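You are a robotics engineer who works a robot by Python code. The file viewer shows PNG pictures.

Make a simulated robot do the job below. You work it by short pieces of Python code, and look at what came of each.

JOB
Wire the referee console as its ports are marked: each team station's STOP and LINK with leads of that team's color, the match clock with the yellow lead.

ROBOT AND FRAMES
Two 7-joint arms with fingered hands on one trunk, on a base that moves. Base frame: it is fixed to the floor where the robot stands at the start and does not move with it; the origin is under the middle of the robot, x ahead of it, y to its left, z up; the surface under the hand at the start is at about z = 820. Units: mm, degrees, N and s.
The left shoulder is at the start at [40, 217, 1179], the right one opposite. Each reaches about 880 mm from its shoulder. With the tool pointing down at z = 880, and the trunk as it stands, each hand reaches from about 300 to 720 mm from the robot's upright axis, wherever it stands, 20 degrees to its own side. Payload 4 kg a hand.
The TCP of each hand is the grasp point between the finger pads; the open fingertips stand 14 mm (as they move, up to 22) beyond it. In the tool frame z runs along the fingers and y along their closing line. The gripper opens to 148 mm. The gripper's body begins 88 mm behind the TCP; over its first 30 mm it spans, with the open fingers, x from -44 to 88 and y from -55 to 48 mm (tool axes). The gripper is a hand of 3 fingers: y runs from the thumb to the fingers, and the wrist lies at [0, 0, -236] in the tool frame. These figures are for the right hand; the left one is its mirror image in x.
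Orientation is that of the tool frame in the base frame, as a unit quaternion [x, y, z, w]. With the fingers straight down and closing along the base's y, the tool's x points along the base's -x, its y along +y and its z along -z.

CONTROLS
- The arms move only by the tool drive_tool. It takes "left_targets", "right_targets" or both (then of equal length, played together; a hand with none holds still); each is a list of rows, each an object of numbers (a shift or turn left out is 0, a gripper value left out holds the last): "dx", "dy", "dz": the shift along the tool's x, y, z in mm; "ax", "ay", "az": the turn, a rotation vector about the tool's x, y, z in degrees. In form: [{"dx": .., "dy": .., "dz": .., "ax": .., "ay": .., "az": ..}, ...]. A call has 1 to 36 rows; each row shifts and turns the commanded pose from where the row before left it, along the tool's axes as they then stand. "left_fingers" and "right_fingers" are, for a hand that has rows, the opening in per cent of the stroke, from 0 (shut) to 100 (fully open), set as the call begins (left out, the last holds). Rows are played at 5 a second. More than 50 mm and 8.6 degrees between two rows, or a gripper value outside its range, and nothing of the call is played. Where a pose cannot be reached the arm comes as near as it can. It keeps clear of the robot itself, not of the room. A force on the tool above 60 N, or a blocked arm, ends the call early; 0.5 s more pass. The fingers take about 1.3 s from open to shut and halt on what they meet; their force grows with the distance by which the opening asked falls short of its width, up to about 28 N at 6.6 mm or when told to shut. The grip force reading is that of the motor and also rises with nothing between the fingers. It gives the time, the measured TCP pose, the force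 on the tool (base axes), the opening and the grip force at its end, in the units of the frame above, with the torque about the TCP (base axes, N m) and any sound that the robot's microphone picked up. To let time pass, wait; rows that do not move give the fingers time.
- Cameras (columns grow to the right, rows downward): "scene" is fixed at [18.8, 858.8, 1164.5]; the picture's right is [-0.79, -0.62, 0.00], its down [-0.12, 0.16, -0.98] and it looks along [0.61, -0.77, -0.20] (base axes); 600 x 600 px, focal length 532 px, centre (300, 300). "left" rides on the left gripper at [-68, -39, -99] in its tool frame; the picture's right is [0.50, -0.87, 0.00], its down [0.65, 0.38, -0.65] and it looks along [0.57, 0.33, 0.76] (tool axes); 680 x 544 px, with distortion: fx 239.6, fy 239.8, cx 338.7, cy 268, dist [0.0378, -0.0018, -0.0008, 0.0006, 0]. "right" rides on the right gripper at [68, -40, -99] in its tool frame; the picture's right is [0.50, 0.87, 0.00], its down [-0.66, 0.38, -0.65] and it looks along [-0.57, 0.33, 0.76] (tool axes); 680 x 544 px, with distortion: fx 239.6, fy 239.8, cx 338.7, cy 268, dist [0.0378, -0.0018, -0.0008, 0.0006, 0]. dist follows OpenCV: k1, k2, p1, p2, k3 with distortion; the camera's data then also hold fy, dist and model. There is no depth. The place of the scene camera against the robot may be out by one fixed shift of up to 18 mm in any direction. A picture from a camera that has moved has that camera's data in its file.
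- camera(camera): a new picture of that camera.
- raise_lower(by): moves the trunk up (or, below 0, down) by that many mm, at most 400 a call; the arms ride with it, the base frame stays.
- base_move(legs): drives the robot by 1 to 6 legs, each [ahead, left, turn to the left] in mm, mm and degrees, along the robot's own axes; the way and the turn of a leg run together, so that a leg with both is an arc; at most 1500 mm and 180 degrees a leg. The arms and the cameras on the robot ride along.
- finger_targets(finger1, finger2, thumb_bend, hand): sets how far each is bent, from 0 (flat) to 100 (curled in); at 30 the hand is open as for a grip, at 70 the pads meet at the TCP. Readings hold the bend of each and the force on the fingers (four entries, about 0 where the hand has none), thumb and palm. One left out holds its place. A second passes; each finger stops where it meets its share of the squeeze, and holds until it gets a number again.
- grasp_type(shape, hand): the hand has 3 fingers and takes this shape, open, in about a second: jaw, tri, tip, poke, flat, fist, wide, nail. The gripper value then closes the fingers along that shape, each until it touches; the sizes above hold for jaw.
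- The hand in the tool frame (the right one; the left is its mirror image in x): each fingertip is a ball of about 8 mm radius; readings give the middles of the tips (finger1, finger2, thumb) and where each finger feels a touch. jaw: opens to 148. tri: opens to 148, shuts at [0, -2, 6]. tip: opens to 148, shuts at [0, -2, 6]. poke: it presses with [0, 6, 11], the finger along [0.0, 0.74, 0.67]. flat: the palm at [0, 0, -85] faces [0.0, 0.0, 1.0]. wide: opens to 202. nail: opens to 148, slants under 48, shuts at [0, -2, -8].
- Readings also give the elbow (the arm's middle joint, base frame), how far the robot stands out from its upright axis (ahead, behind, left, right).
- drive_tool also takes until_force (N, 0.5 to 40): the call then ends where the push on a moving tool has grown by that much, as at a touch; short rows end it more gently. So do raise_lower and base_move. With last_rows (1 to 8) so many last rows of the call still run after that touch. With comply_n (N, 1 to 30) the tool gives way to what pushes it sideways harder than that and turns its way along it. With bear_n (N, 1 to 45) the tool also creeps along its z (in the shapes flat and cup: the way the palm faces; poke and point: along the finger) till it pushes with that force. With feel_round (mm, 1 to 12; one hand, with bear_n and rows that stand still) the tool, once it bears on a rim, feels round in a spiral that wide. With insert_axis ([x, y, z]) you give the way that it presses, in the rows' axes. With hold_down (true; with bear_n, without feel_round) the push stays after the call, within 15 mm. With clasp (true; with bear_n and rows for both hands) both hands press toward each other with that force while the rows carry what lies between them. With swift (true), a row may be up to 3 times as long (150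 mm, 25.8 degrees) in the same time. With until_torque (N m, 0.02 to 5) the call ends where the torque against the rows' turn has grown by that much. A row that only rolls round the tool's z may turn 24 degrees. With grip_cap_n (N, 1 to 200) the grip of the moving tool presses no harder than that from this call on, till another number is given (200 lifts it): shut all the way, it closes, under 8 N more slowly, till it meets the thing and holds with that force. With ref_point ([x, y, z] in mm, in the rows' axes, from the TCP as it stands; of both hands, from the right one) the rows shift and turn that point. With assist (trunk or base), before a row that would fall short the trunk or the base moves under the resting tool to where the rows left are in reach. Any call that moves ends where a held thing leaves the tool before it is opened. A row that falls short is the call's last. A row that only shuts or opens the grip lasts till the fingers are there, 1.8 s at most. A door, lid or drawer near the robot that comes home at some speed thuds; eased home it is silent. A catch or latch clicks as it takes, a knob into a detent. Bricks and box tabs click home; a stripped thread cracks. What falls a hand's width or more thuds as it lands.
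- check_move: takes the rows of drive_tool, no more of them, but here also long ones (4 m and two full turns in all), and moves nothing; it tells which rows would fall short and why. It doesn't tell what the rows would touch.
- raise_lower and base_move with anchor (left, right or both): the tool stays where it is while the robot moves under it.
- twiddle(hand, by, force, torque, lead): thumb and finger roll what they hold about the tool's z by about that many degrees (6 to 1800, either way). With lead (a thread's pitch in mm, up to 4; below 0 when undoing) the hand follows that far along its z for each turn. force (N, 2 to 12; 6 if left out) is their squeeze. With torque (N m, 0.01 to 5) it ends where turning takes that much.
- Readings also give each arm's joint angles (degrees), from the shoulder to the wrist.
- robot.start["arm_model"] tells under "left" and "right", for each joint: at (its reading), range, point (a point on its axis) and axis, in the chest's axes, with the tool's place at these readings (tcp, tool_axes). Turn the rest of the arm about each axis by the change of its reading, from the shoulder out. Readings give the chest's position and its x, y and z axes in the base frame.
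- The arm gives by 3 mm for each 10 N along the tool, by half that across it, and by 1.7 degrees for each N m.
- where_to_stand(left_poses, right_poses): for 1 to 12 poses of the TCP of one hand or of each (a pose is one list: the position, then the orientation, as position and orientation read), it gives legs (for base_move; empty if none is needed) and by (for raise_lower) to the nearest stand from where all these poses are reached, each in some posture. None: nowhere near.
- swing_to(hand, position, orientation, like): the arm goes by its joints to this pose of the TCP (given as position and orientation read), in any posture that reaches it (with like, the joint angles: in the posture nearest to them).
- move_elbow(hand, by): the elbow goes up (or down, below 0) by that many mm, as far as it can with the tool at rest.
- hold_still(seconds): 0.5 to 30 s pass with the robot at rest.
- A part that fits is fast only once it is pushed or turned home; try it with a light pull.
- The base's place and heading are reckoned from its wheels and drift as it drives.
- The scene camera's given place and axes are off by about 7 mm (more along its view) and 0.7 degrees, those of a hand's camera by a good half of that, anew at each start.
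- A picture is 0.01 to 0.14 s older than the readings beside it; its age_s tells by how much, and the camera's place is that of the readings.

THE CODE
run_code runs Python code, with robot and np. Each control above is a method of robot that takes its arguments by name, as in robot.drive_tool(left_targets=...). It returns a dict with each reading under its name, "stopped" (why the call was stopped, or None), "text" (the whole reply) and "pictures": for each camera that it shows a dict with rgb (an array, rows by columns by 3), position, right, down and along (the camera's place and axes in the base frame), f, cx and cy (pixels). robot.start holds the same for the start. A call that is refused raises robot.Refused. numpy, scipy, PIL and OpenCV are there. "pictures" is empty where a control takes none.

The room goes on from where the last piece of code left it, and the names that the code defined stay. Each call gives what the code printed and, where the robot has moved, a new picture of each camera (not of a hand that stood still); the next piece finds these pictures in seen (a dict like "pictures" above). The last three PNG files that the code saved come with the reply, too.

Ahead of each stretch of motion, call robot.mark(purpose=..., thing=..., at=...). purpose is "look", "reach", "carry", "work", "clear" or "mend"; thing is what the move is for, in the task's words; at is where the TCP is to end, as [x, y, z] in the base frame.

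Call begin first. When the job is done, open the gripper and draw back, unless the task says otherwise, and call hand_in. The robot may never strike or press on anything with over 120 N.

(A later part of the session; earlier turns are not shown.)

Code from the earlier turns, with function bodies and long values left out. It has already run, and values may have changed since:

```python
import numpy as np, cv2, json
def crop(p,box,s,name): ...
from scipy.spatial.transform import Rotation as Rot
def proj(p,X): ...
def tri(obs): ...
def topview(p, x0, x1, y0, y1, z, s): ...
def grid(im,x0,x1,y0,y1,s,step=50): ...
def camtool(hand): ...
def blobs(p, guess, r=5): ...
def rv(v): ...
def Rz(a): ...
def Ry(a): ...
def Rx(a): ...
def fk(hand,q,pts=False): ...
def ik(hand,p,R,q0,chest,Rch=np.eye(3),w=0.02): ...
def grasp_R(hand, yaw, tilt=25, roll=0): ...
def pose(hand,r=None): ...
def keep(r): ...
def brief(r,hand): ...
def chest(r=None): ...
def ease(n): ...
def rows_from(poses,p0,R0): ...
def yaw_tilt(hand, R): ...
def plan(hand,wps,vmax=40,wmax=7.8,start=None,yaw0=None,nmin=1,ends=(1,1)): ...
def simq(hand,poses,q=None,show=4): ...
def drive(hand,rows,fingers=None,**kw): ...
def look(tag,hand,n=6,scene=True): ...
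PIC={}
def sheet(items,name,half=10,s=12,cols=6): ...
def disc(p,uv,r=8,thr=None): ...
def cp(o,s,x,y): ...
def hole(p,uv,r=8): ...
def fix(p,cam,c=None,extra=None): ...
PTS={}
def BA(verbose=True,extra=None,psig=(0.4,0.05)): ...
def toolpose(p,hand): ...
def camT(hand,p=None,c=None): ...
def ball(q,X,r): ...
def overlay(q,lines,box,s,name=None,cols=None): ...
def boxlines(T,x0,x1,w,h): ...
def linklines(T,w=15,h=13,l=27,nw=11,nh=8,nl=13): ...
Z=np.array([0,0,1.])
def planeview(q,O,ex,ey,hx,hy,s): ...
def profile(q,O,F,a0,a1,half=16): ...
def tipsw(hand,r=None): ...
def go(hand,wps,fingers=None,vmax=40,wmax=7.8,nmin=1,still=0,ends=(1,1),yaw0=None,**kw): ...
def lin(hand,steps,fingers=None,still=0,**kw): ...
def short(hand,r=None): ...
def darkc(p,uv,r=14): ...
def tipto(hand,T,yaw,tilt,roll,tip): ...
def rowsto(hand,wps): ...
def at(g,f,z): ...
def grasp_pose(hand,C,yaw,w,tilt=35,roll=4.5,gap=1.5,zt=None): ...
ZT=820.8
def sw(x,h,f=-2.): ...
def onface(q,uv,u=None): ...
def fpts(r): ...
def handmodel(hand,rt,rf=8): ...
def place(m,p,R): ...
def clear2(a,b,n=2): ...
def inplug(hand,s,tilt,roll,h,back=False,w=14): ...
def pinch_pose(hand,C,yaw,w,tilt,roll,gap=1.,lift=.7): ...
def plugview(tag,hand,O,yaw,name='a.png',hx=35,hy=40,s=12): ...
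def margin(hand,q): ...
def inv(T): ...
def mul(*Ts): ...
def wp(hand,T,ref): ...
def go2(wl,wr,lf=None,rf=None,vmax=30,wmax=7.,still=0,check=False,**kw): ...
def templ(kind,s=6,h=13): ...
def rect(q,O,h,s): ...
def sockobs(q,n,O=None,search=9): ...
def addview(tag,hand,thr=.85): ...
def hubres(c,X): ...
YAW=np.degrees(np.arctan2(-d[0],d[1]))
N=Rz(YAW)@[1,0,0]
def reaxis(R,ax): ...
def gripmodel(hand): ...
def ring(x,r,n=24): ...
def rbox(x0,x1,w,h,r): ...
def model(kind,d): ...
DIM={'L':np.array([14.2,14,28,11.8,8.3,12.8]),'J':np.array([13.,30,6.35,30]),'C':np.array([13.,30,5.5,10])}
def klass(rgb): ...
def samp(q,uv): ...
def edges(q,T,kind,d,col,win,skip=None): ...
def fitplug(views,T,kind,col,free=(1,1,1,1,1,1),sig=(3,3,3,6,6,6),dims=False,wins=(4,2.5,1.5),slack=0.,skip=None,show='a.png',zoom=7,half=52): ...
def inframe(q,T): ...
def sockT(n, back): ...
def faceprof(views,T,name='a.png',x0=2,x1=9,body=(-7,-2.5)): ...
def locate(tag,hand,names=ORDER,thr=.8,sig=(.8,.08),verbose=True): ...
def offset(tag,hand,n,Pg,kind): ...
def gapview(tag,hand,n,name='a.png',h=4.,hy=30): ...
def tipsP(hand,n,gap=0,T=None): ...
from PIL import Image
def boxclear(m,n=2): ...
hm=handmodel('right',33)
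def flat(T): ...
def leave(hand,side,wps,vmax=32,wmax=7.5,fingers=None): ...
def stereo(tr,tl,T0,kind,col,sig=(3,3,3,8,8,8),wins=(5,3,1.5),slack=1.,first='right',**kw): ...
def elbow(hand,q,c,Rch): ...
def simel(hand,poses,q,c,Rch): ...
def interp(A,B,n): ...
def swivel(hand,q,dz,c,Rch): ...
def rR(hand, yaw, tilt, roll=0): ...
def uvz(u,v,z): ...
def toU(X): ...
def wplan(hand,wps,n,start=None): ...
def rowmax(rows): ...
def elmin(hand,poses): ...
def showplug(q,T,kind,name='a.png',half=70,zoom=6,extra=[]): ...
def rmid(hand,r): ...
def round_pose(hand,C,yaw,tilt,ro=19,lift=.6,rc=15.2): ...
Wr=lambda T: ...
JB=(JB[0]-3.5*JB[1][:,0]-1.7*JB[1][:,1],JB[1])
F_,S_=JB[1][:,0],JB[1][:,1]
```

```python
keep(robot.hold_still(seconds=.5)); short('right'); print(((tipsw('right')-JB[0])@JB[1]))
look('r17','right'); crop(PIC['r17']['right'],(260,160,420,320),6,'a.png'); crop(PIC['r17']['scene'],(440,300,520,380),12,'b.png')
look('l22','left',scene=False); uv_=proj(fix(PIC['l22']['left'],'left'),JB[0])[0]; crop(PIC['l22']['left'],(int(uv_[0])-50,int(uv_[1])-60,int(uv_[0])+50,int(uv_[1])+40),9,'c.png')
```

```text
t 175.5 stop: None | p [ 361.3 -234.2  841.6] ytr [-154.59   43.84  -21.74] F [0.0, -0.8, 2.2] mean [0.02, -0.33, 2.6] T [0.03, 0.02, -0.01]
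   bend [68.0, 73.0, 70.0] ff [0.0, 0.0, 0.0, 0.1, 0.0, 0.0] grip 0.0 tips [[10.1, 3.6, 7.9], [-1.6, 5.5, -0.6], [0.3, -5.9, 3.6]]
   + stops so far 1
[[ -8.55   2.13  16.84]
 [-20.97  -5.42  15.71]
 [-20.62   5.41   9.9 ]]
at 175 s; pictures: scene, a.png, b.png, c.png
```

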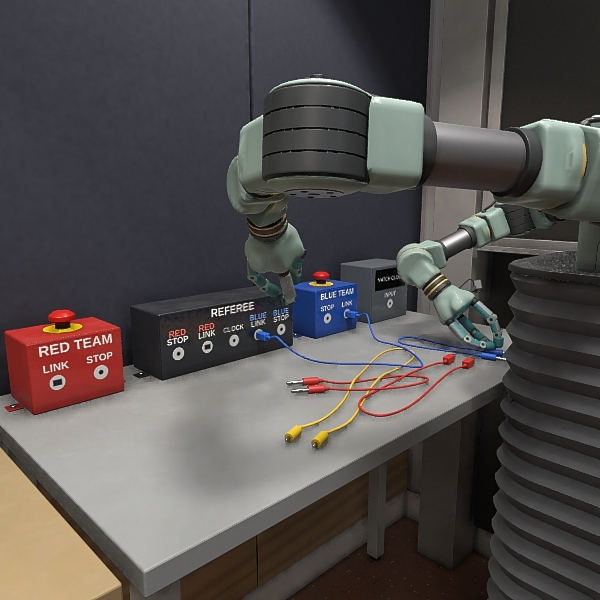

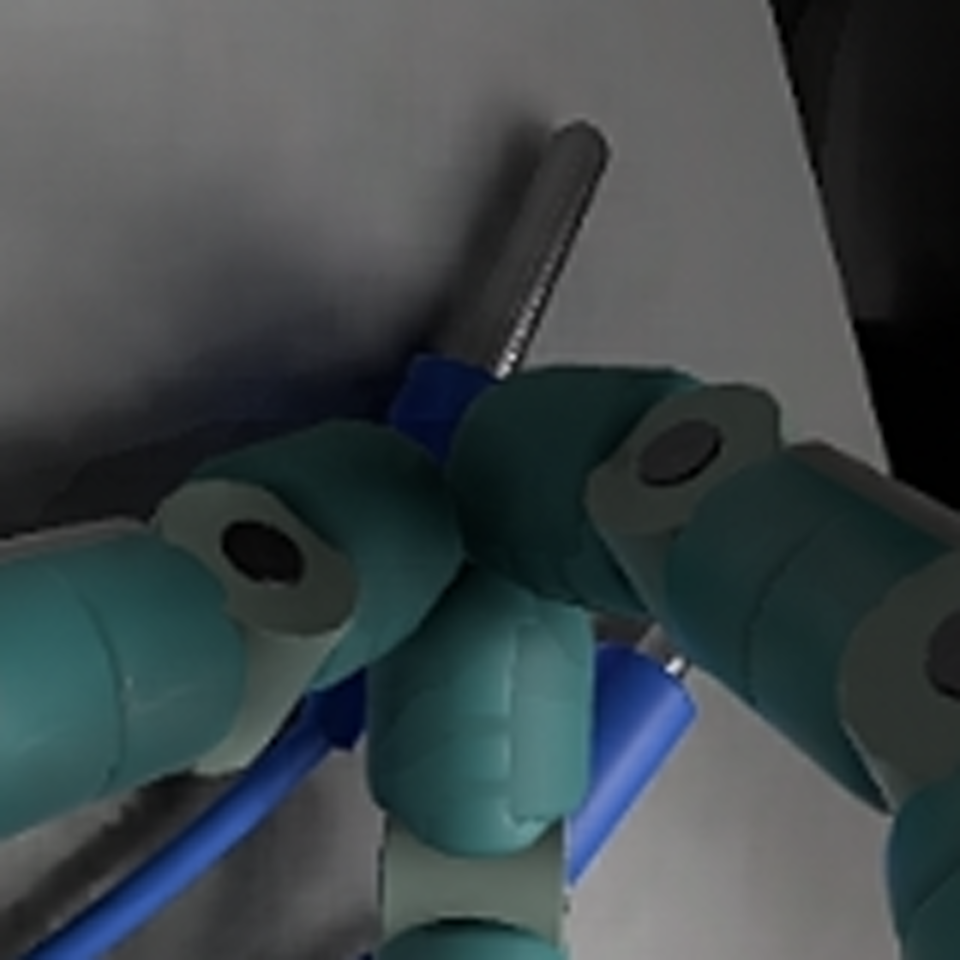

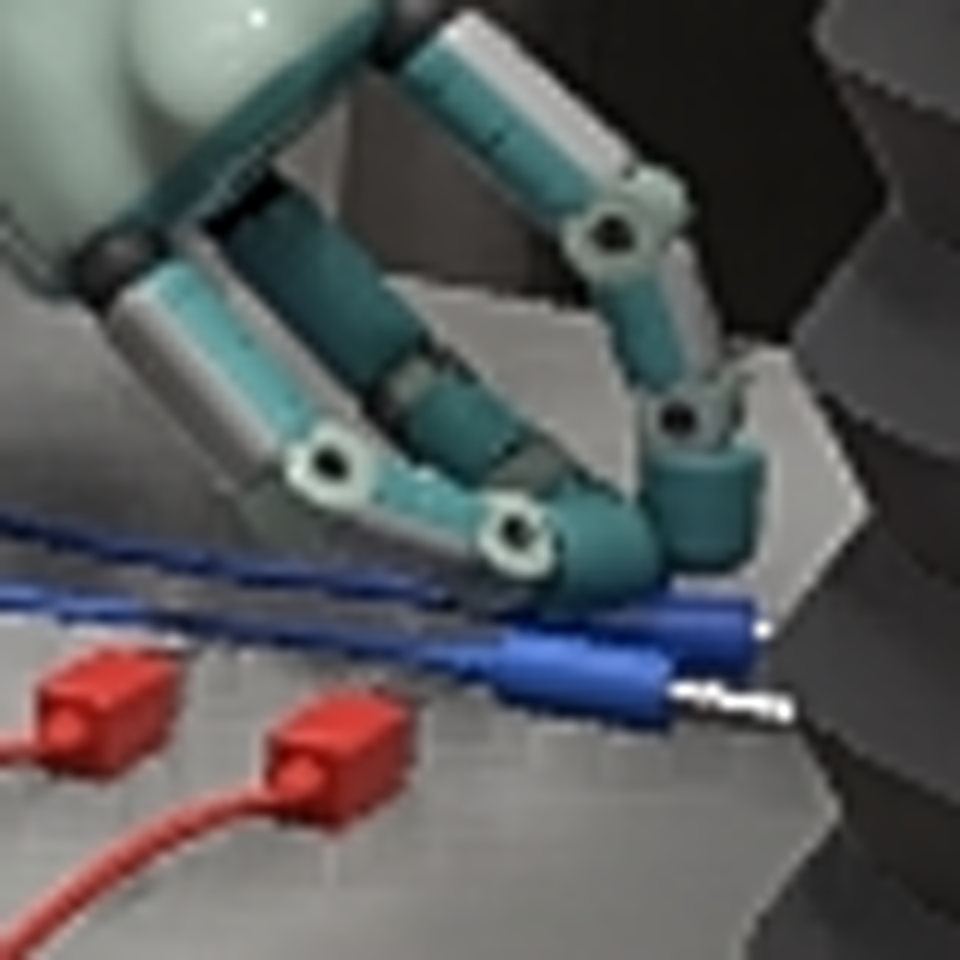

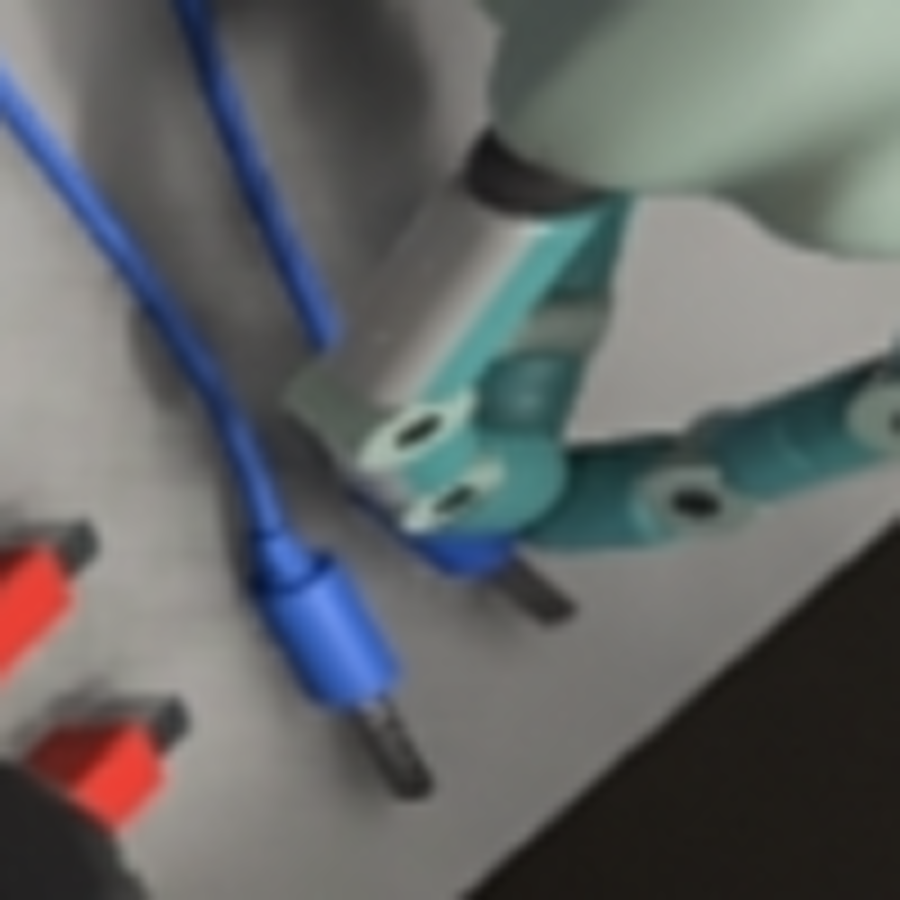

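```python
JB=(JB[0]+2*JB[1][:,0]+3.5*JB[1][:,1],Rz(199))
P_,R_,ro_=pinch_pose('right',JB[0]-20.5*JB[1][:,0],-161,13.5,12,4)
robot.mark(purpose='mend',thing='first blue STOP plug',at=[float(v) for v in P_])
p,R=pose('right'); y0,t0,r0=yaw_tilt('right',R)
wr=[(p+12*Z,y0,t0-4,r0+2),(P_+24*Z,-161,12,ro_)]
poses,rows=plan('right',wr,20,7.5); print(elmin('right',poses+[(P_,R_)]),P_)
el=elmin('right',poses+[(P_,R_)])[0]
print(robot.check_move(right_targets=rows)['text'][:200], boxclear(place(hm,P_,R_)))
```

```text
([-380, -402, -420, -433, -440, -441, -440], array([  79.,   33.,  -97.,  120., -125.,  104.,  118.]), np.float64(0.0), 22) [ 355.41 -222.42  841.91]
every row is in reach
right fingertips at the last pose, as now bent (base frame): [[343.0, -221.0, 860.0], [354.0, -217.0, 865.0], [356.0, -228.0, 861.0]] [(262.3, 'clk', 'palm'), (264.9, 'blue', 'palm')]
at 175 s; pictures: scene
```

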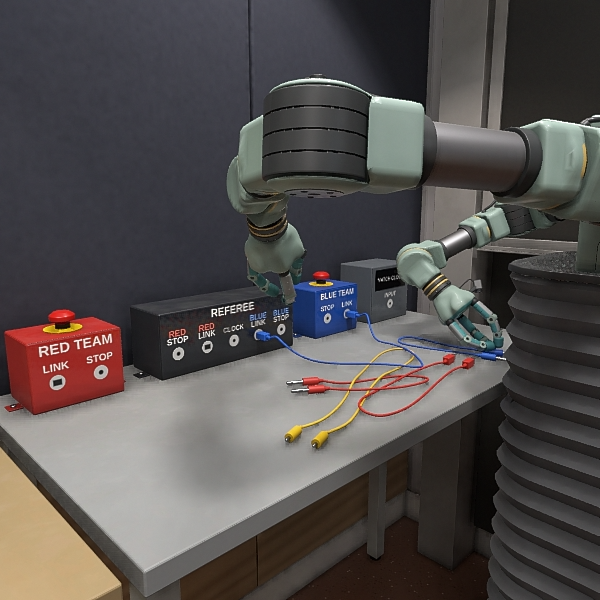

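```python
r=go('right',[(p+10*Z,y0,t0-3,r0+1),(p+26*Z,y0,t0-14,r0+7)],vmax=14,wmax=7.5); short('right'); print(toU(r['right_elbow']),r['stands out'])
r=keep(robot.base_move(legs=[[0,185,0]],anchor='right')); short('right'); print(r['robot x, y, heading'],toU(r['right_elbow']),r['right_joint angles'],r['stands out'])
poses,rows=plan('right',[(P_+26*Z,-161,12,ro_)],20,7.5); print(elmin('right',poses+[(P_,R_)]))
if not r['stopped'] and min(elmin('right',poses)[0])>-410:
    r=drive('right',rows); keep(robot.finger_targets(finger1=70,finger2=70,thumb_bend=58,hand='right')); short('right')
    look('r18','right'); plugview('r18','right',JB[0],199,name='a.png',hx=35,hy=48,s=10)
```

```text
t 176.7 stop: None | p [ 359.9 -233.6  867.2] ytr [-154.7    30.08  -14.68] F [0.6, 0.1, -0.3] mean None T [0.0, 0.01, 0.02]
   bend [68.0, 73.0, 70.0] ff [0.0, 0.0, 0.0, 0.0, 0.0, 0.0] grip 0.0 tips [[10.1, 3.6, 7.9], [-1.6, 5.5, -0.6], [0.3, -5.9, 3.6]]
   + right joints allow a turn about the tool's z of [110.0, -260.0]
   + stops so far 1
[ 413.17 -418.93 1132.6 ] [561.0, 276.0, 626.0, 430.0]
t 181.0 stop: None | p [ 360.3 -233.6  867.2] ytr [-154.75   30.03  -14.89] F [0.2, -0.7, 0.3] mean None T [0.01, -0.04, 0.01]
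   bend [68.0, 73.0, 70.0] ff [0.1, 0.1, 0.0, 0.0, 0.0, 0.1] grip 0.1 tips [[10.1, 3.6, 7.9], [-1.6, 5.5, -0.6], [0.3, -5.9, 3.6]]
   + stops so far 1
[64.9, 127.4, -8.1] [ 332.69 -352.23 1169.4 ] [90.9, 51.5, -112.1, 103.9, -110.8, 115.1, 64.3] [561.0, 276.0, 625.0, 561.0]
([-359, -373, -385, -390, -388], array([  85.,   61., -105.,  122., -123.,   99.,   93.]), np.float64(0.0), 21)
t 183.1 stop: None | p [ 355.4 -223.5  867.1] ytr [-161.07   11.91   -3.98] F [-1.4, -0.1, -0.7] mean [0.01, -0.01, 0.06] T [-0.04, -0.01, -0.02]
   bend [69.0, 70.0, 57.0] ff [0.0, 0.0, 0.0, 0.0, 0.0, 0.0] grip 0.0 tips [[7.7, 3.7, 5.6], [-6.7, 4.1, 6.3], [-0.2, -32.1, 6.3]]
   + stops so far 1
at 183 s; pictures: scene, right, left, a.png
```

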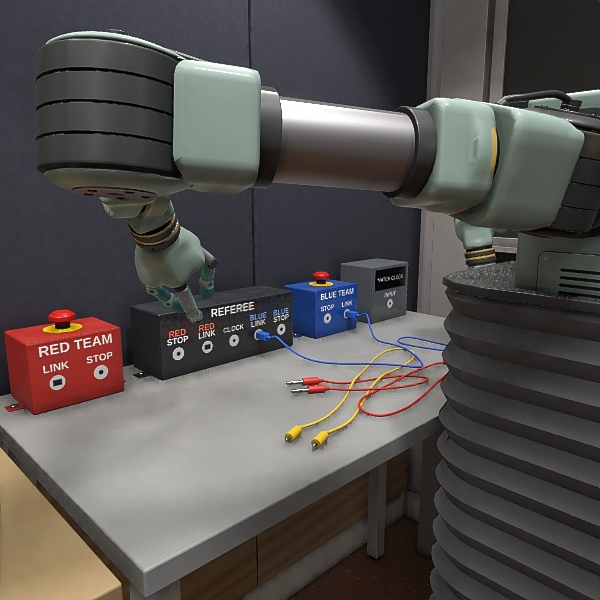

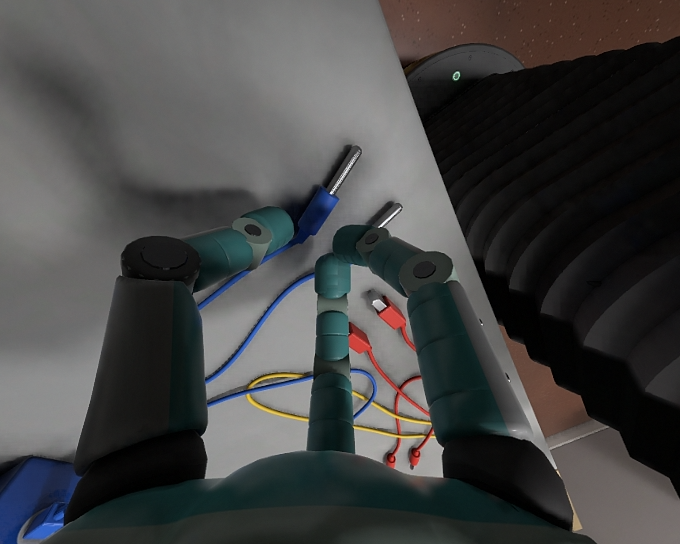

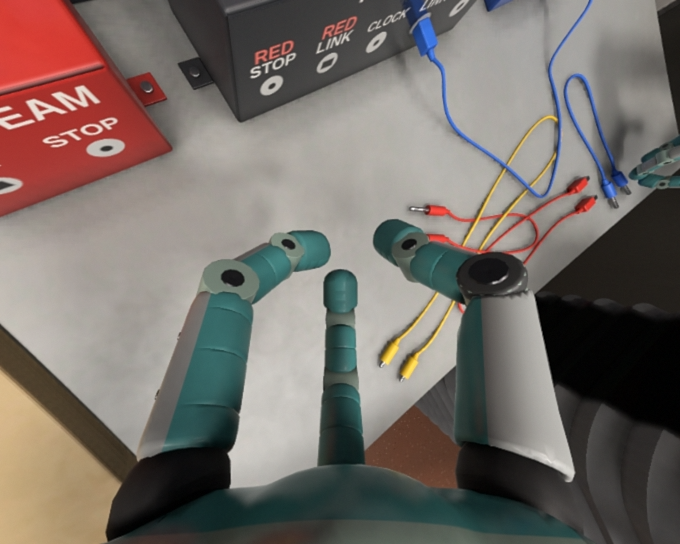

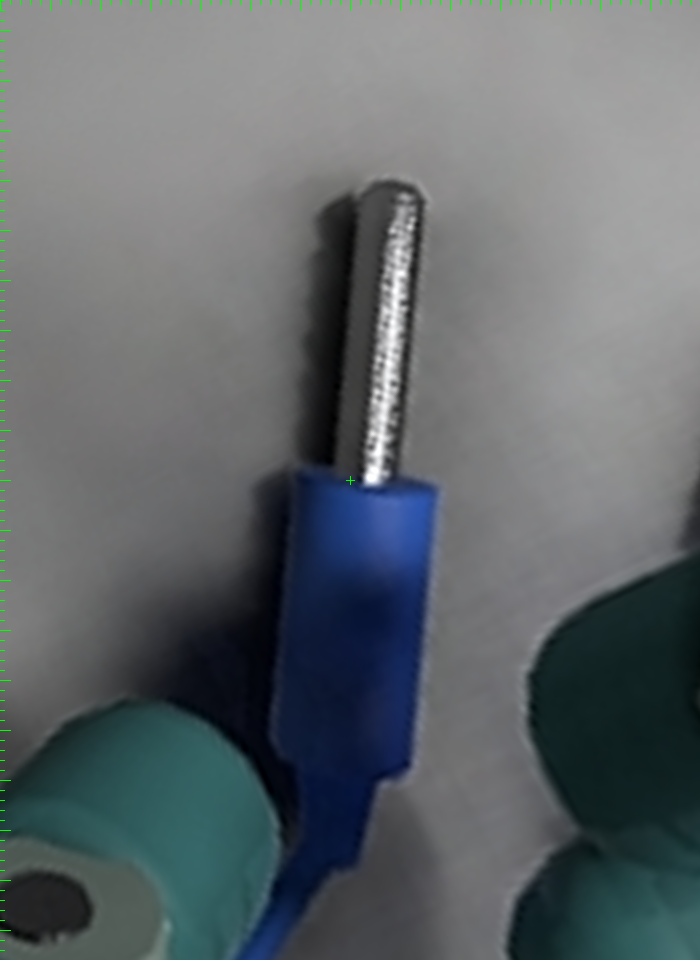

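```python
DIM['J']=np.array([13.6,28.5,6.35,30.])
q=fix(PIC['r18']['right'],'right')
JB0=(JB[0]-1.8*JB[1][:,1]+.3*JB[1][:,0],Rz(194.2)); JB0[0][2]=ZT+6.8
JB,d=fitplug([q],JB0,'J',1,free=(1,1,0,0,0,1),sig=(1,1,1,1,1,1.5),dims=True,wins=(1.5,1.2),half=55,zoom=8); print(JB[0],np.degrees(np.arctan2(JB[1][1,0],JB[1][0,0])))
```

```text
fit n [148] rms px 0.25 d [ 0.1   0.38  0.    0.    0.   -0.79] +- [0.12 0.03 0.   0.   0.   0.1 ] dims [13.8  28.85  6.36 29.7 ]
[ 337.25 -237.99  827.6 ] -166.58622262604524
at 183 s; pictures: a.png
```

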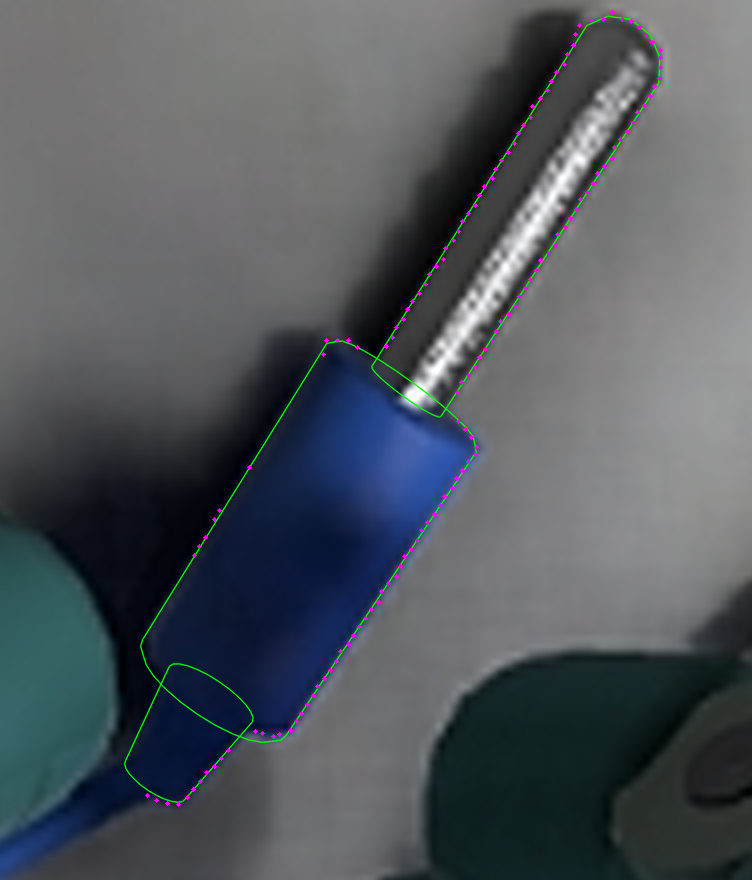

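```python
DIM['J']=np.array([13.8,28.9,6.35,29.8])
def pyaw(T): return np.degrees(np.arctan2(T[1][1,0],T[1][0,0]))
def sink(hand,J,s=20,tilt=13,roll=2.5,w=13.8,gap=1.3,dyaw=0):
    yaw=pyaw(J)+dyaw; P_,R_,ro_=pinch_pose(hand,J[0]-s*J[1][:,0],yaw,w,tilt,roll,gap=gap); p,R=pose(hand)
    top=P_+3*Z; d=top-p; n=max(2,int(np.ceil(max(np.linalg.norm(d)/14,np.degrees(Rot.from_matrix(R.T@R_).magnitude())/5.5))))
    ps=[]
    for k,(pp,RR) in enumerate(interp((p,R),(top,R_),n)):
        t=(k+1)/n; tt=min(1,t*1.5); ps.append((np.r_[p[:2]+d[:2]*tt,pp[2]],interp((p,R),(top,R_),100)[int(tt*100)-1][1]))
    drive(hand,rows_from(ps,p,R))
    r=lin(hand,[-2*Z,-1.5*Z,-1.5*Z,-1.2*Z,-1.2*Z,-1.2*Z],until_force=1.5); short(hand); print(P_,((tipsw(hand)-J[0])@J[1])); return r
r=sink('right',JB,dyaw=-3)
look('r19','right',scene=False); plugview('r19','right',JB[0],pyaw(JB),name='a.png',hx=35,hy=48,s=10)
```

```text
t 186.7 stop: stopped in row 6 (right hand): the force on the tool changed by as much as was asked; the commanded pose now lies on the row's line, as far along as the tool got | p [ 357.7 -220.2  836.5] ytr [-169.42   12.92   -2.48] F [-0.7, 0.0, -1.0] mean None T [0.0, 0.01, 0.0]
   bend [69.0, 70.0, 57.0] ff [0.0, 0.0, 0.0, 0.0, 0.0, 0.0] grip 0.0 tips [[7.7, 3.7, 5.6], [-6.7, 4.1, 6.3], [-0.6, -31.0, 5.1]]
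   + right joints allow a turn about the tool's z of [100.0, -280.0]
   + stops so far 1
   + stopped in row 6 (right hand) the force on the tool changed by as much as was asked; the commanded pose now lies on the row's line, as far along as the tool got
[ 356.13 -222.43  841.33] [[-15.47 -16.84   5.33]
 [-29.36 -16.72   1.45]
 [-21.95  18.13   2.46]]
at 187 s; pictures: scene, right, a.png
```

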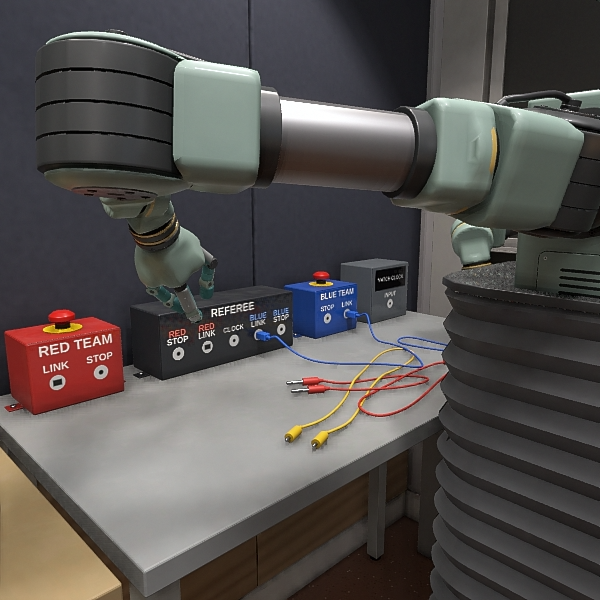

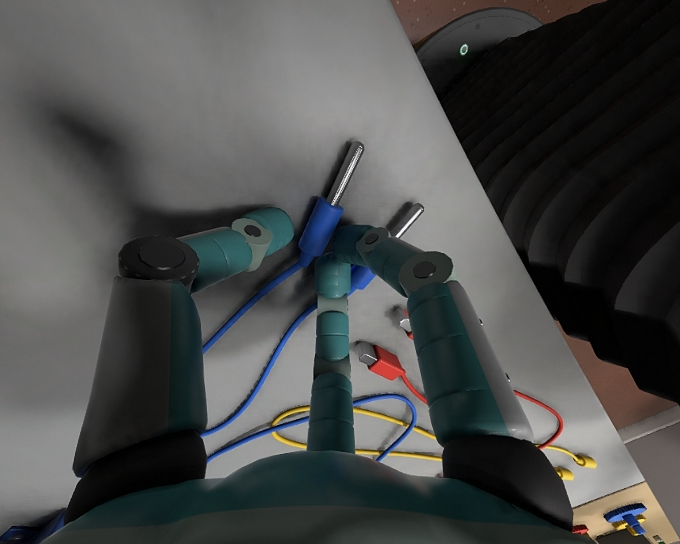

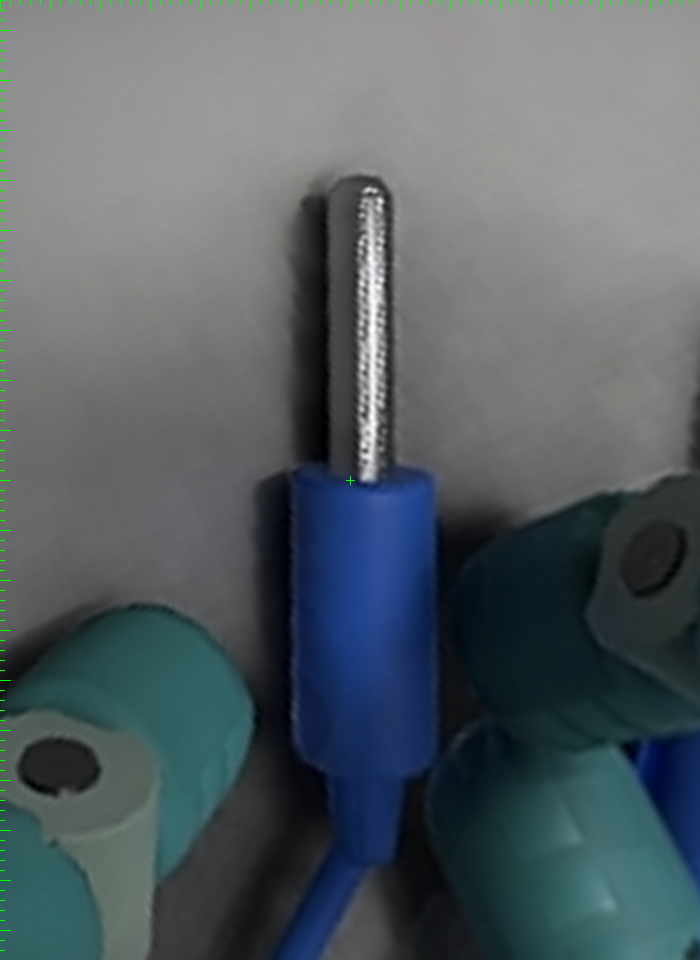

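```python
r=lin('right',[2.8*JB[1][:,0]+.8*JB[1][:,1]+.5*Z]); 
keep(robot.finger_targets(thumb_bend=72,hand='right')); short('right'); print(((tipsw('right')-JB[0])@JB[1]))
look('r20','right',scene=False); plugview('r20','right',JB[0],pyaw(JB),name='a.png',hx=35,hy=48,s=10)
```

```text
t 188.9 stop: None | p [ 354.7 -221.3  840.9] ytr [-169.4    13.06   -2.26] F [-0.9, 2.0, 8.1] mean [0.6, -1.38, 5.65] T [-0.17, -0.01, -0.01]
   bend [69.0, 70.0, 70.0] ff [8.7, 9.3, 0.0, 0.1, 26.2, 0.1] grip 22.4 tips [[7.4, 6.0, 5.8], [-6.5, 4.6, 6.3], [0.6, -16.6, 10.8]]
   + right_touch [[7.6, 1.4, 15.0], [-6.6, 0.7, 8.3], [-2.2, -14.4, 13.8]]
   + stops so far 1
[[-12.64 -18.74   9.56]
 [-25.99 -16.83   5.88]
 [-17.03   3.83   2.27]]
at 189 s; pictures: scene, right, a.png
```

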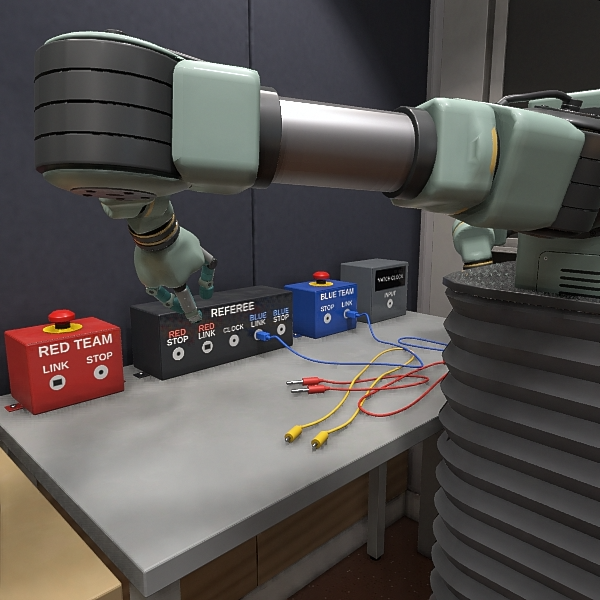

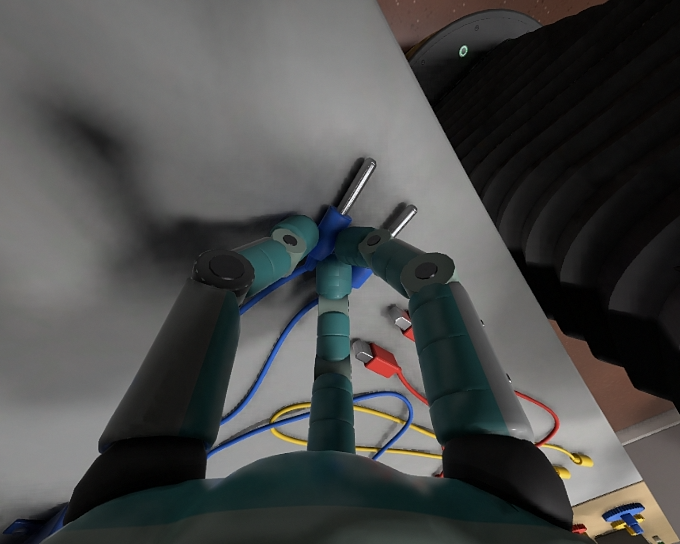

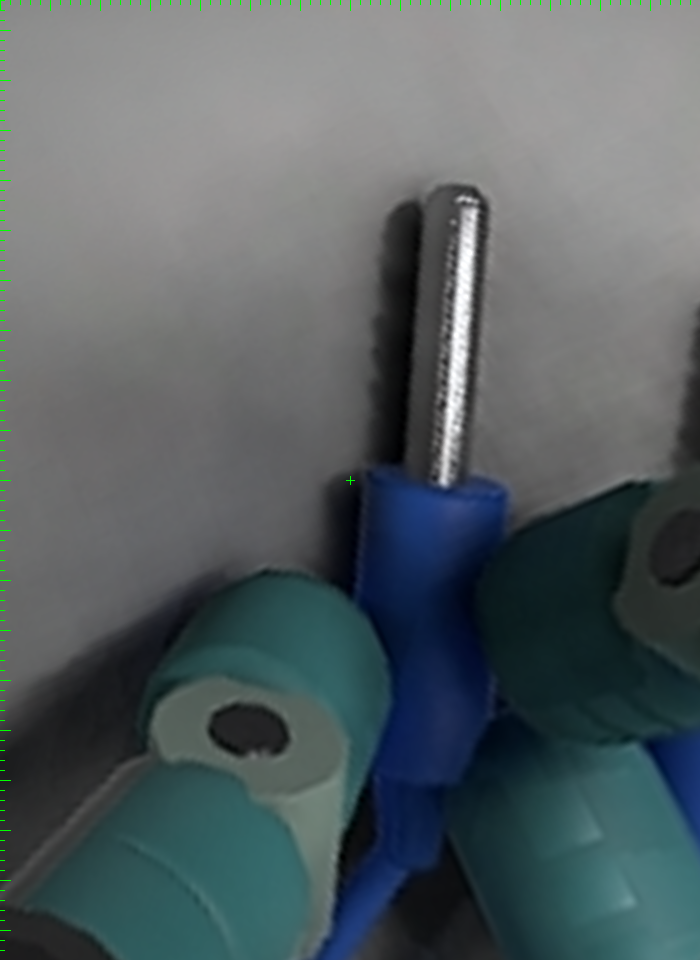

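```python
robot.mark(purpose='carry',thing='first blue STOP plug',at=[float(v) for v in PTS['BS']-65*N+10*Z])
r=lin('right',[4*Z,7*Z,8*Z]); short('right')
look('r21','right',scene=False); crop(PIC['r21']['right'],(260,140,420,320),6,'a.png')
```

```text
t 190.2 stop: None | p [ 354.9 -222.7  856.6] ytr [-169.42   12.92   -2.48] F [-0.1, -0.8, 0.2] mean None T [0.01, 0.02, 0.02]
   bend [69.0, 70.0, 70.0] ff [6.8, 6.4, 0.0, 0.0, 12.5, 0.0] grip 13.1 tips [[8.3, 2.5, 7.6], [-7.0, 3.5, 6.0], [0.0, -17.8, 10.5]]
   + right_touch [[9.3, -2.0, 17.1], [-6.6, -1.0, 13.7], [-0.5, -13.4, 13.2]]
   + right joints allow a turn about the tool's z of [100.0, -280.0]
   + stops so far 1
at 190 s; pictures: scene, right, a.png
```

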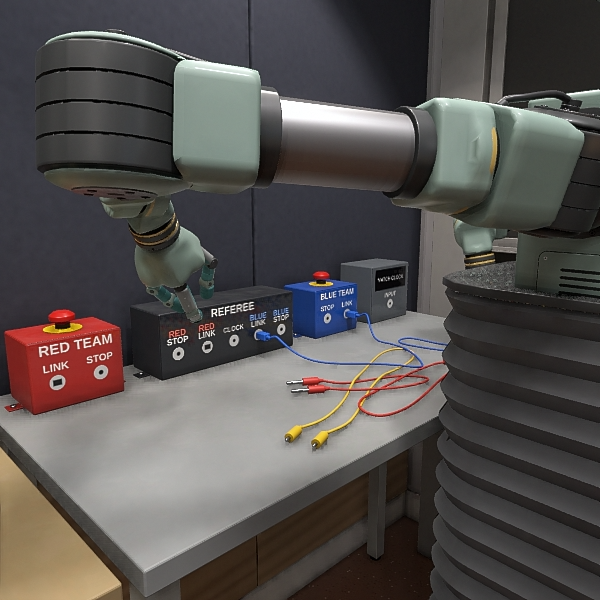

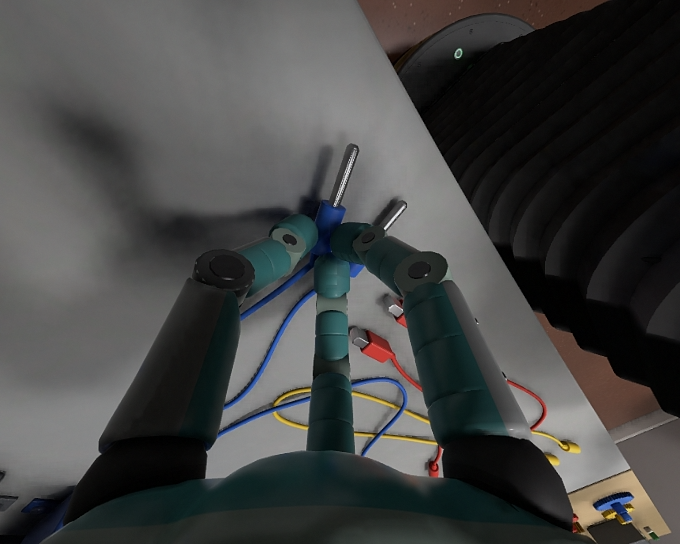

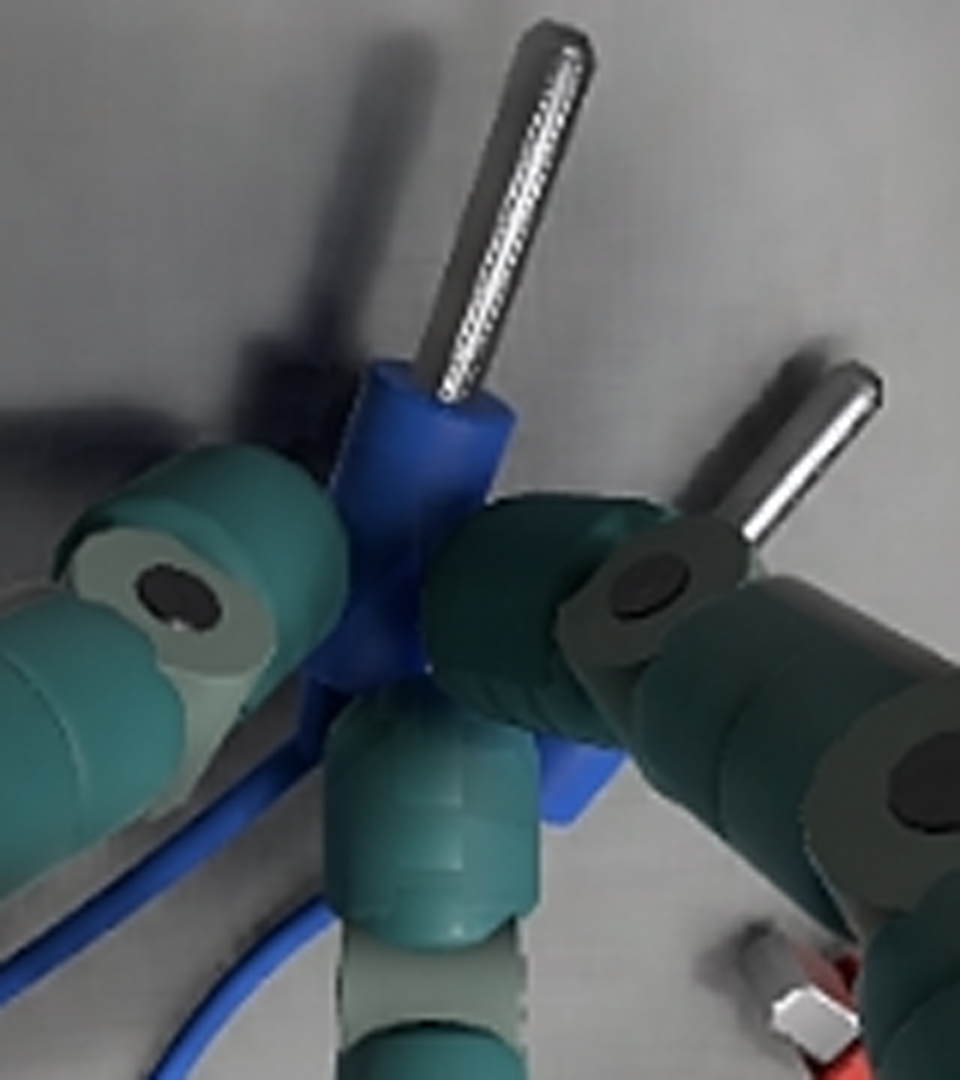

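```python
p,R=pose('right'); y0,t0,r0=yaw_tilt('right',R)
Pe=PTS['BS']-95*N+22*Z
wr=[(p+np.array([25,-5,25]),-150,12,r0),(np.array([490,-215,905.]),-90,12,r0),(Pe,YAW-8,13,r0)]
poses,rows=plan('right',wr,22,7.8); print(len(rows),elmin('right',poses)); hg=gripmodel('right')
print(min(boxclear(place(hg,*a),1)[0][0] for a in poses))
ck=robot.check_move(right_targets=rows)['text']; print(ck[:100])
if 'every row' in ck and min(elmin('right',poses)[0])>-415:
    r=drive('right',rows); short('right')
    look('r22','right'); look('l23','left',scene=False); crop(PIC['r22']['right'],(260,140,420,320),6,'a.png'); Image.fromarray(PIC['l23']['left']['rgb']).resize((1360,1088)).save('b.png')
```

```text
21 ([-388, -384, -378, -371, -363, -354, -346, -337, -329, -321, -314, -306, -299, -291, -282, -274, -265, -255, -246, -236, -230], array([  98.,   28., -116.,   89., -118.,   78.,  -41.]), np.float64(0.0), 22)
62.2
every row is in reach
right fingertips at the last pose, as now bent (base frame): [[630.0, -134.0, 
t 195.3 stop: None | p [ 622.3 -129.1  886.9] ytr [-16.03  12.89  -2.6 ] F [0.4, -0.2, 0.0] mean None T [0.04, 0.01, 0.02]
   bend [69.0, 70.0, 70.0] ff [6.6, 6.3, 0.1, 0.0, 12.3, 0.0] grip 12.3 tips [[8.3, 2.5, 7.6], [-7.0, 3.5, 6.0], [0.0, -17.8, 10.5]]
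   + right_touch [[10.3, -1.7, 16.0], [-6.6, -0.8, 12.8], [-0.2, -12.9, 13.0]]
   + right joints allow a turn about the tool's z of [240.0, -130.0]
   + stops so far 1
at 195 s; pictures: scene, right, a.png, b.png
```

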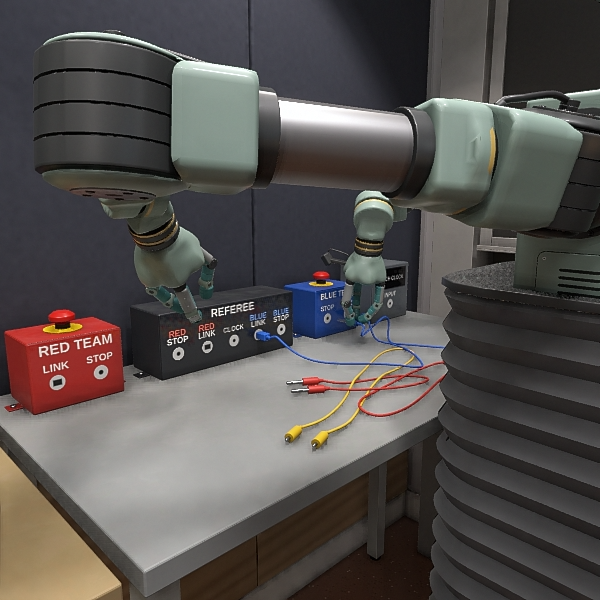

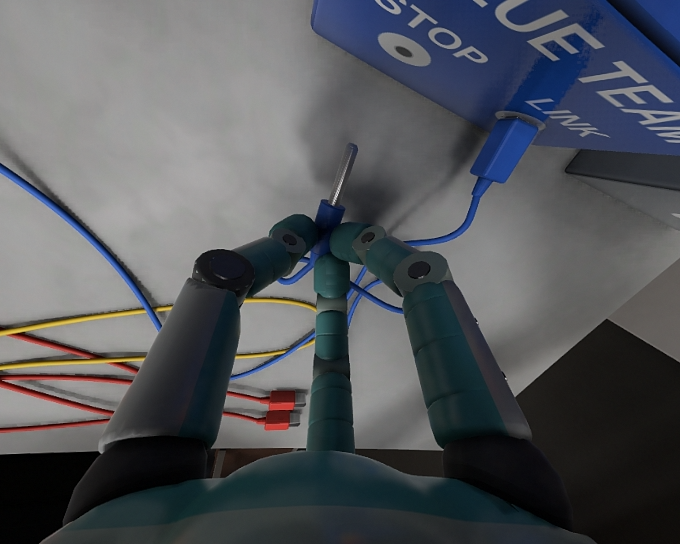

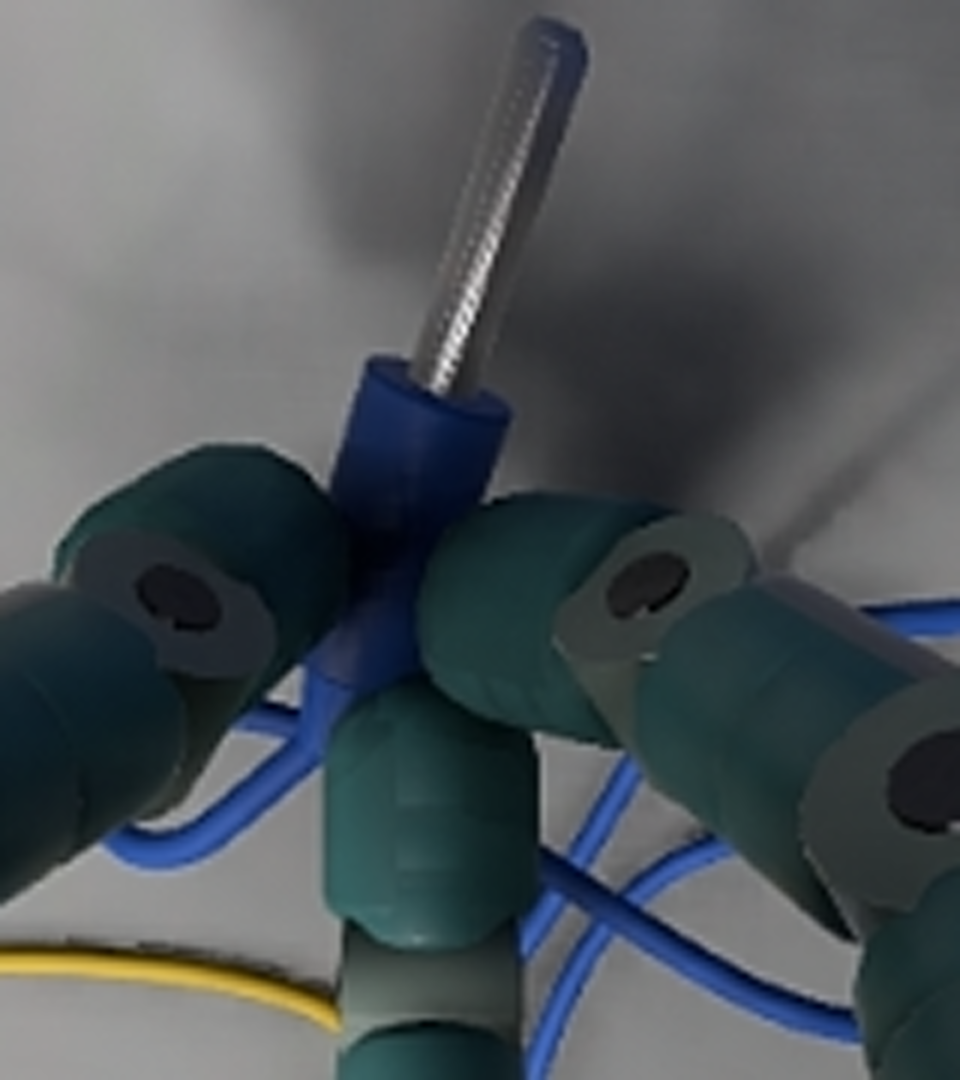

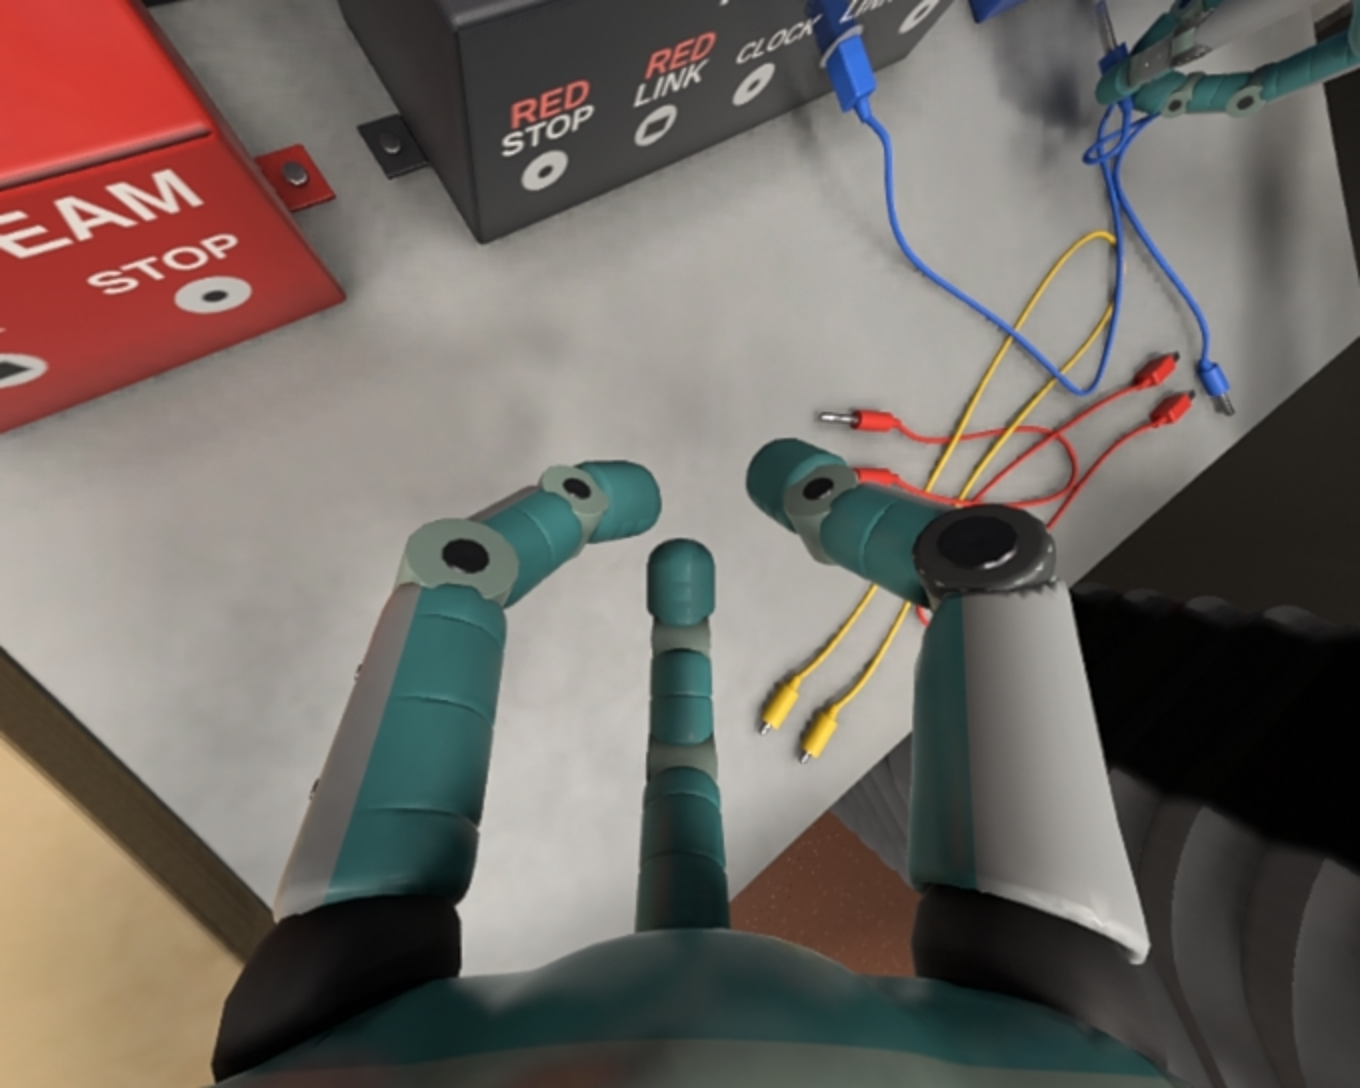

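```python
T=locate('r22','right',sig=(2,.2)); print(T[0]-pose('right')[0])
Pg0=(np.array([19.,-10,20]),grasp_R('right',0,12).T@Rz(9))
PJa=fitplug([camT('right',PIC['r21']['right'])],Pg0,'J',1,free=(1,1,1,0,1,1),sig=(3,3,3,1,6,6),wins=(5,3,1.5,1.2),half=60,zoom=7,show='b.png')
PJ=fitplug([camT('right',PIC['r22']['right'])],PJa,'J',1,free=(1,1,1,0,1,1),sig=(3,3,3,1,6,6),wins=(2,1.5,1.2),half=60,zoom=7,show=None)
for X_ in(PJa,PJ):
    W=mul(T,X_); print(X_[0],toU(W[0]-PTS['BS']),'pitch',np.degrees(np.arcsin(W[1][2,0])),'yaw',pyaw(W)-YAW)
qs_=fix(PIC['r22']['scene'],'scene'); ql_=fix(PIC['l23']['left'],'left')
ln=[np.array([W[0]-40*W[1][:,0],W[0]]),np.array([W[0]+30*W[1][:,0],W[0]+45*W[1][:,0]])]
u1=proj(qs_,W[0])[0]; u2=proj(ql_,W[0])[0]
a=overlay(qs_,ln+[np.array([PTS['BS'],PTS['BS']-3*N])],(u1[0]-30,u1[1]-25,u1[0]+20,u1[1]+25),14); b=overlay(ql_,ln,(u2[0]-25,u2[1]-28,u2[0]+25,u2[1]+22),14)
Image.fromarray(np.hstack([a,b])).save('a.png')
```

```text
seen ['BS'] shift NLZ [1.15 0.9  0.1 ] +- [0.54 0.67 1.86] res [-0. -0.]
[ 1.64  1.87 -0.31]
fit n [136] rms px 0.34 d [ 0.04  0.03 -0.88 -0.    3.67  0.31] +- [0.09 0.1  0.48 0.   1.52 0.28]
fit n [113] rms px 0.45 d [ 0.25  0.17 -0.81  0.    3.68 -0.16] +- [0.12 0.09 0.47 0.   1.71 0.31]
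[ 18.85 -10.03  20.87] [-68.79   6.41   5.28] pitch -3.221684033515109 yaw 0.951805778957886
[ 18.84 -10.24  21.71] [-68.59   6.55   4.44] pitch -6.888652220093677 yaw 0.6126667649881687
at 195 s; pictures: b.png, a.png
```

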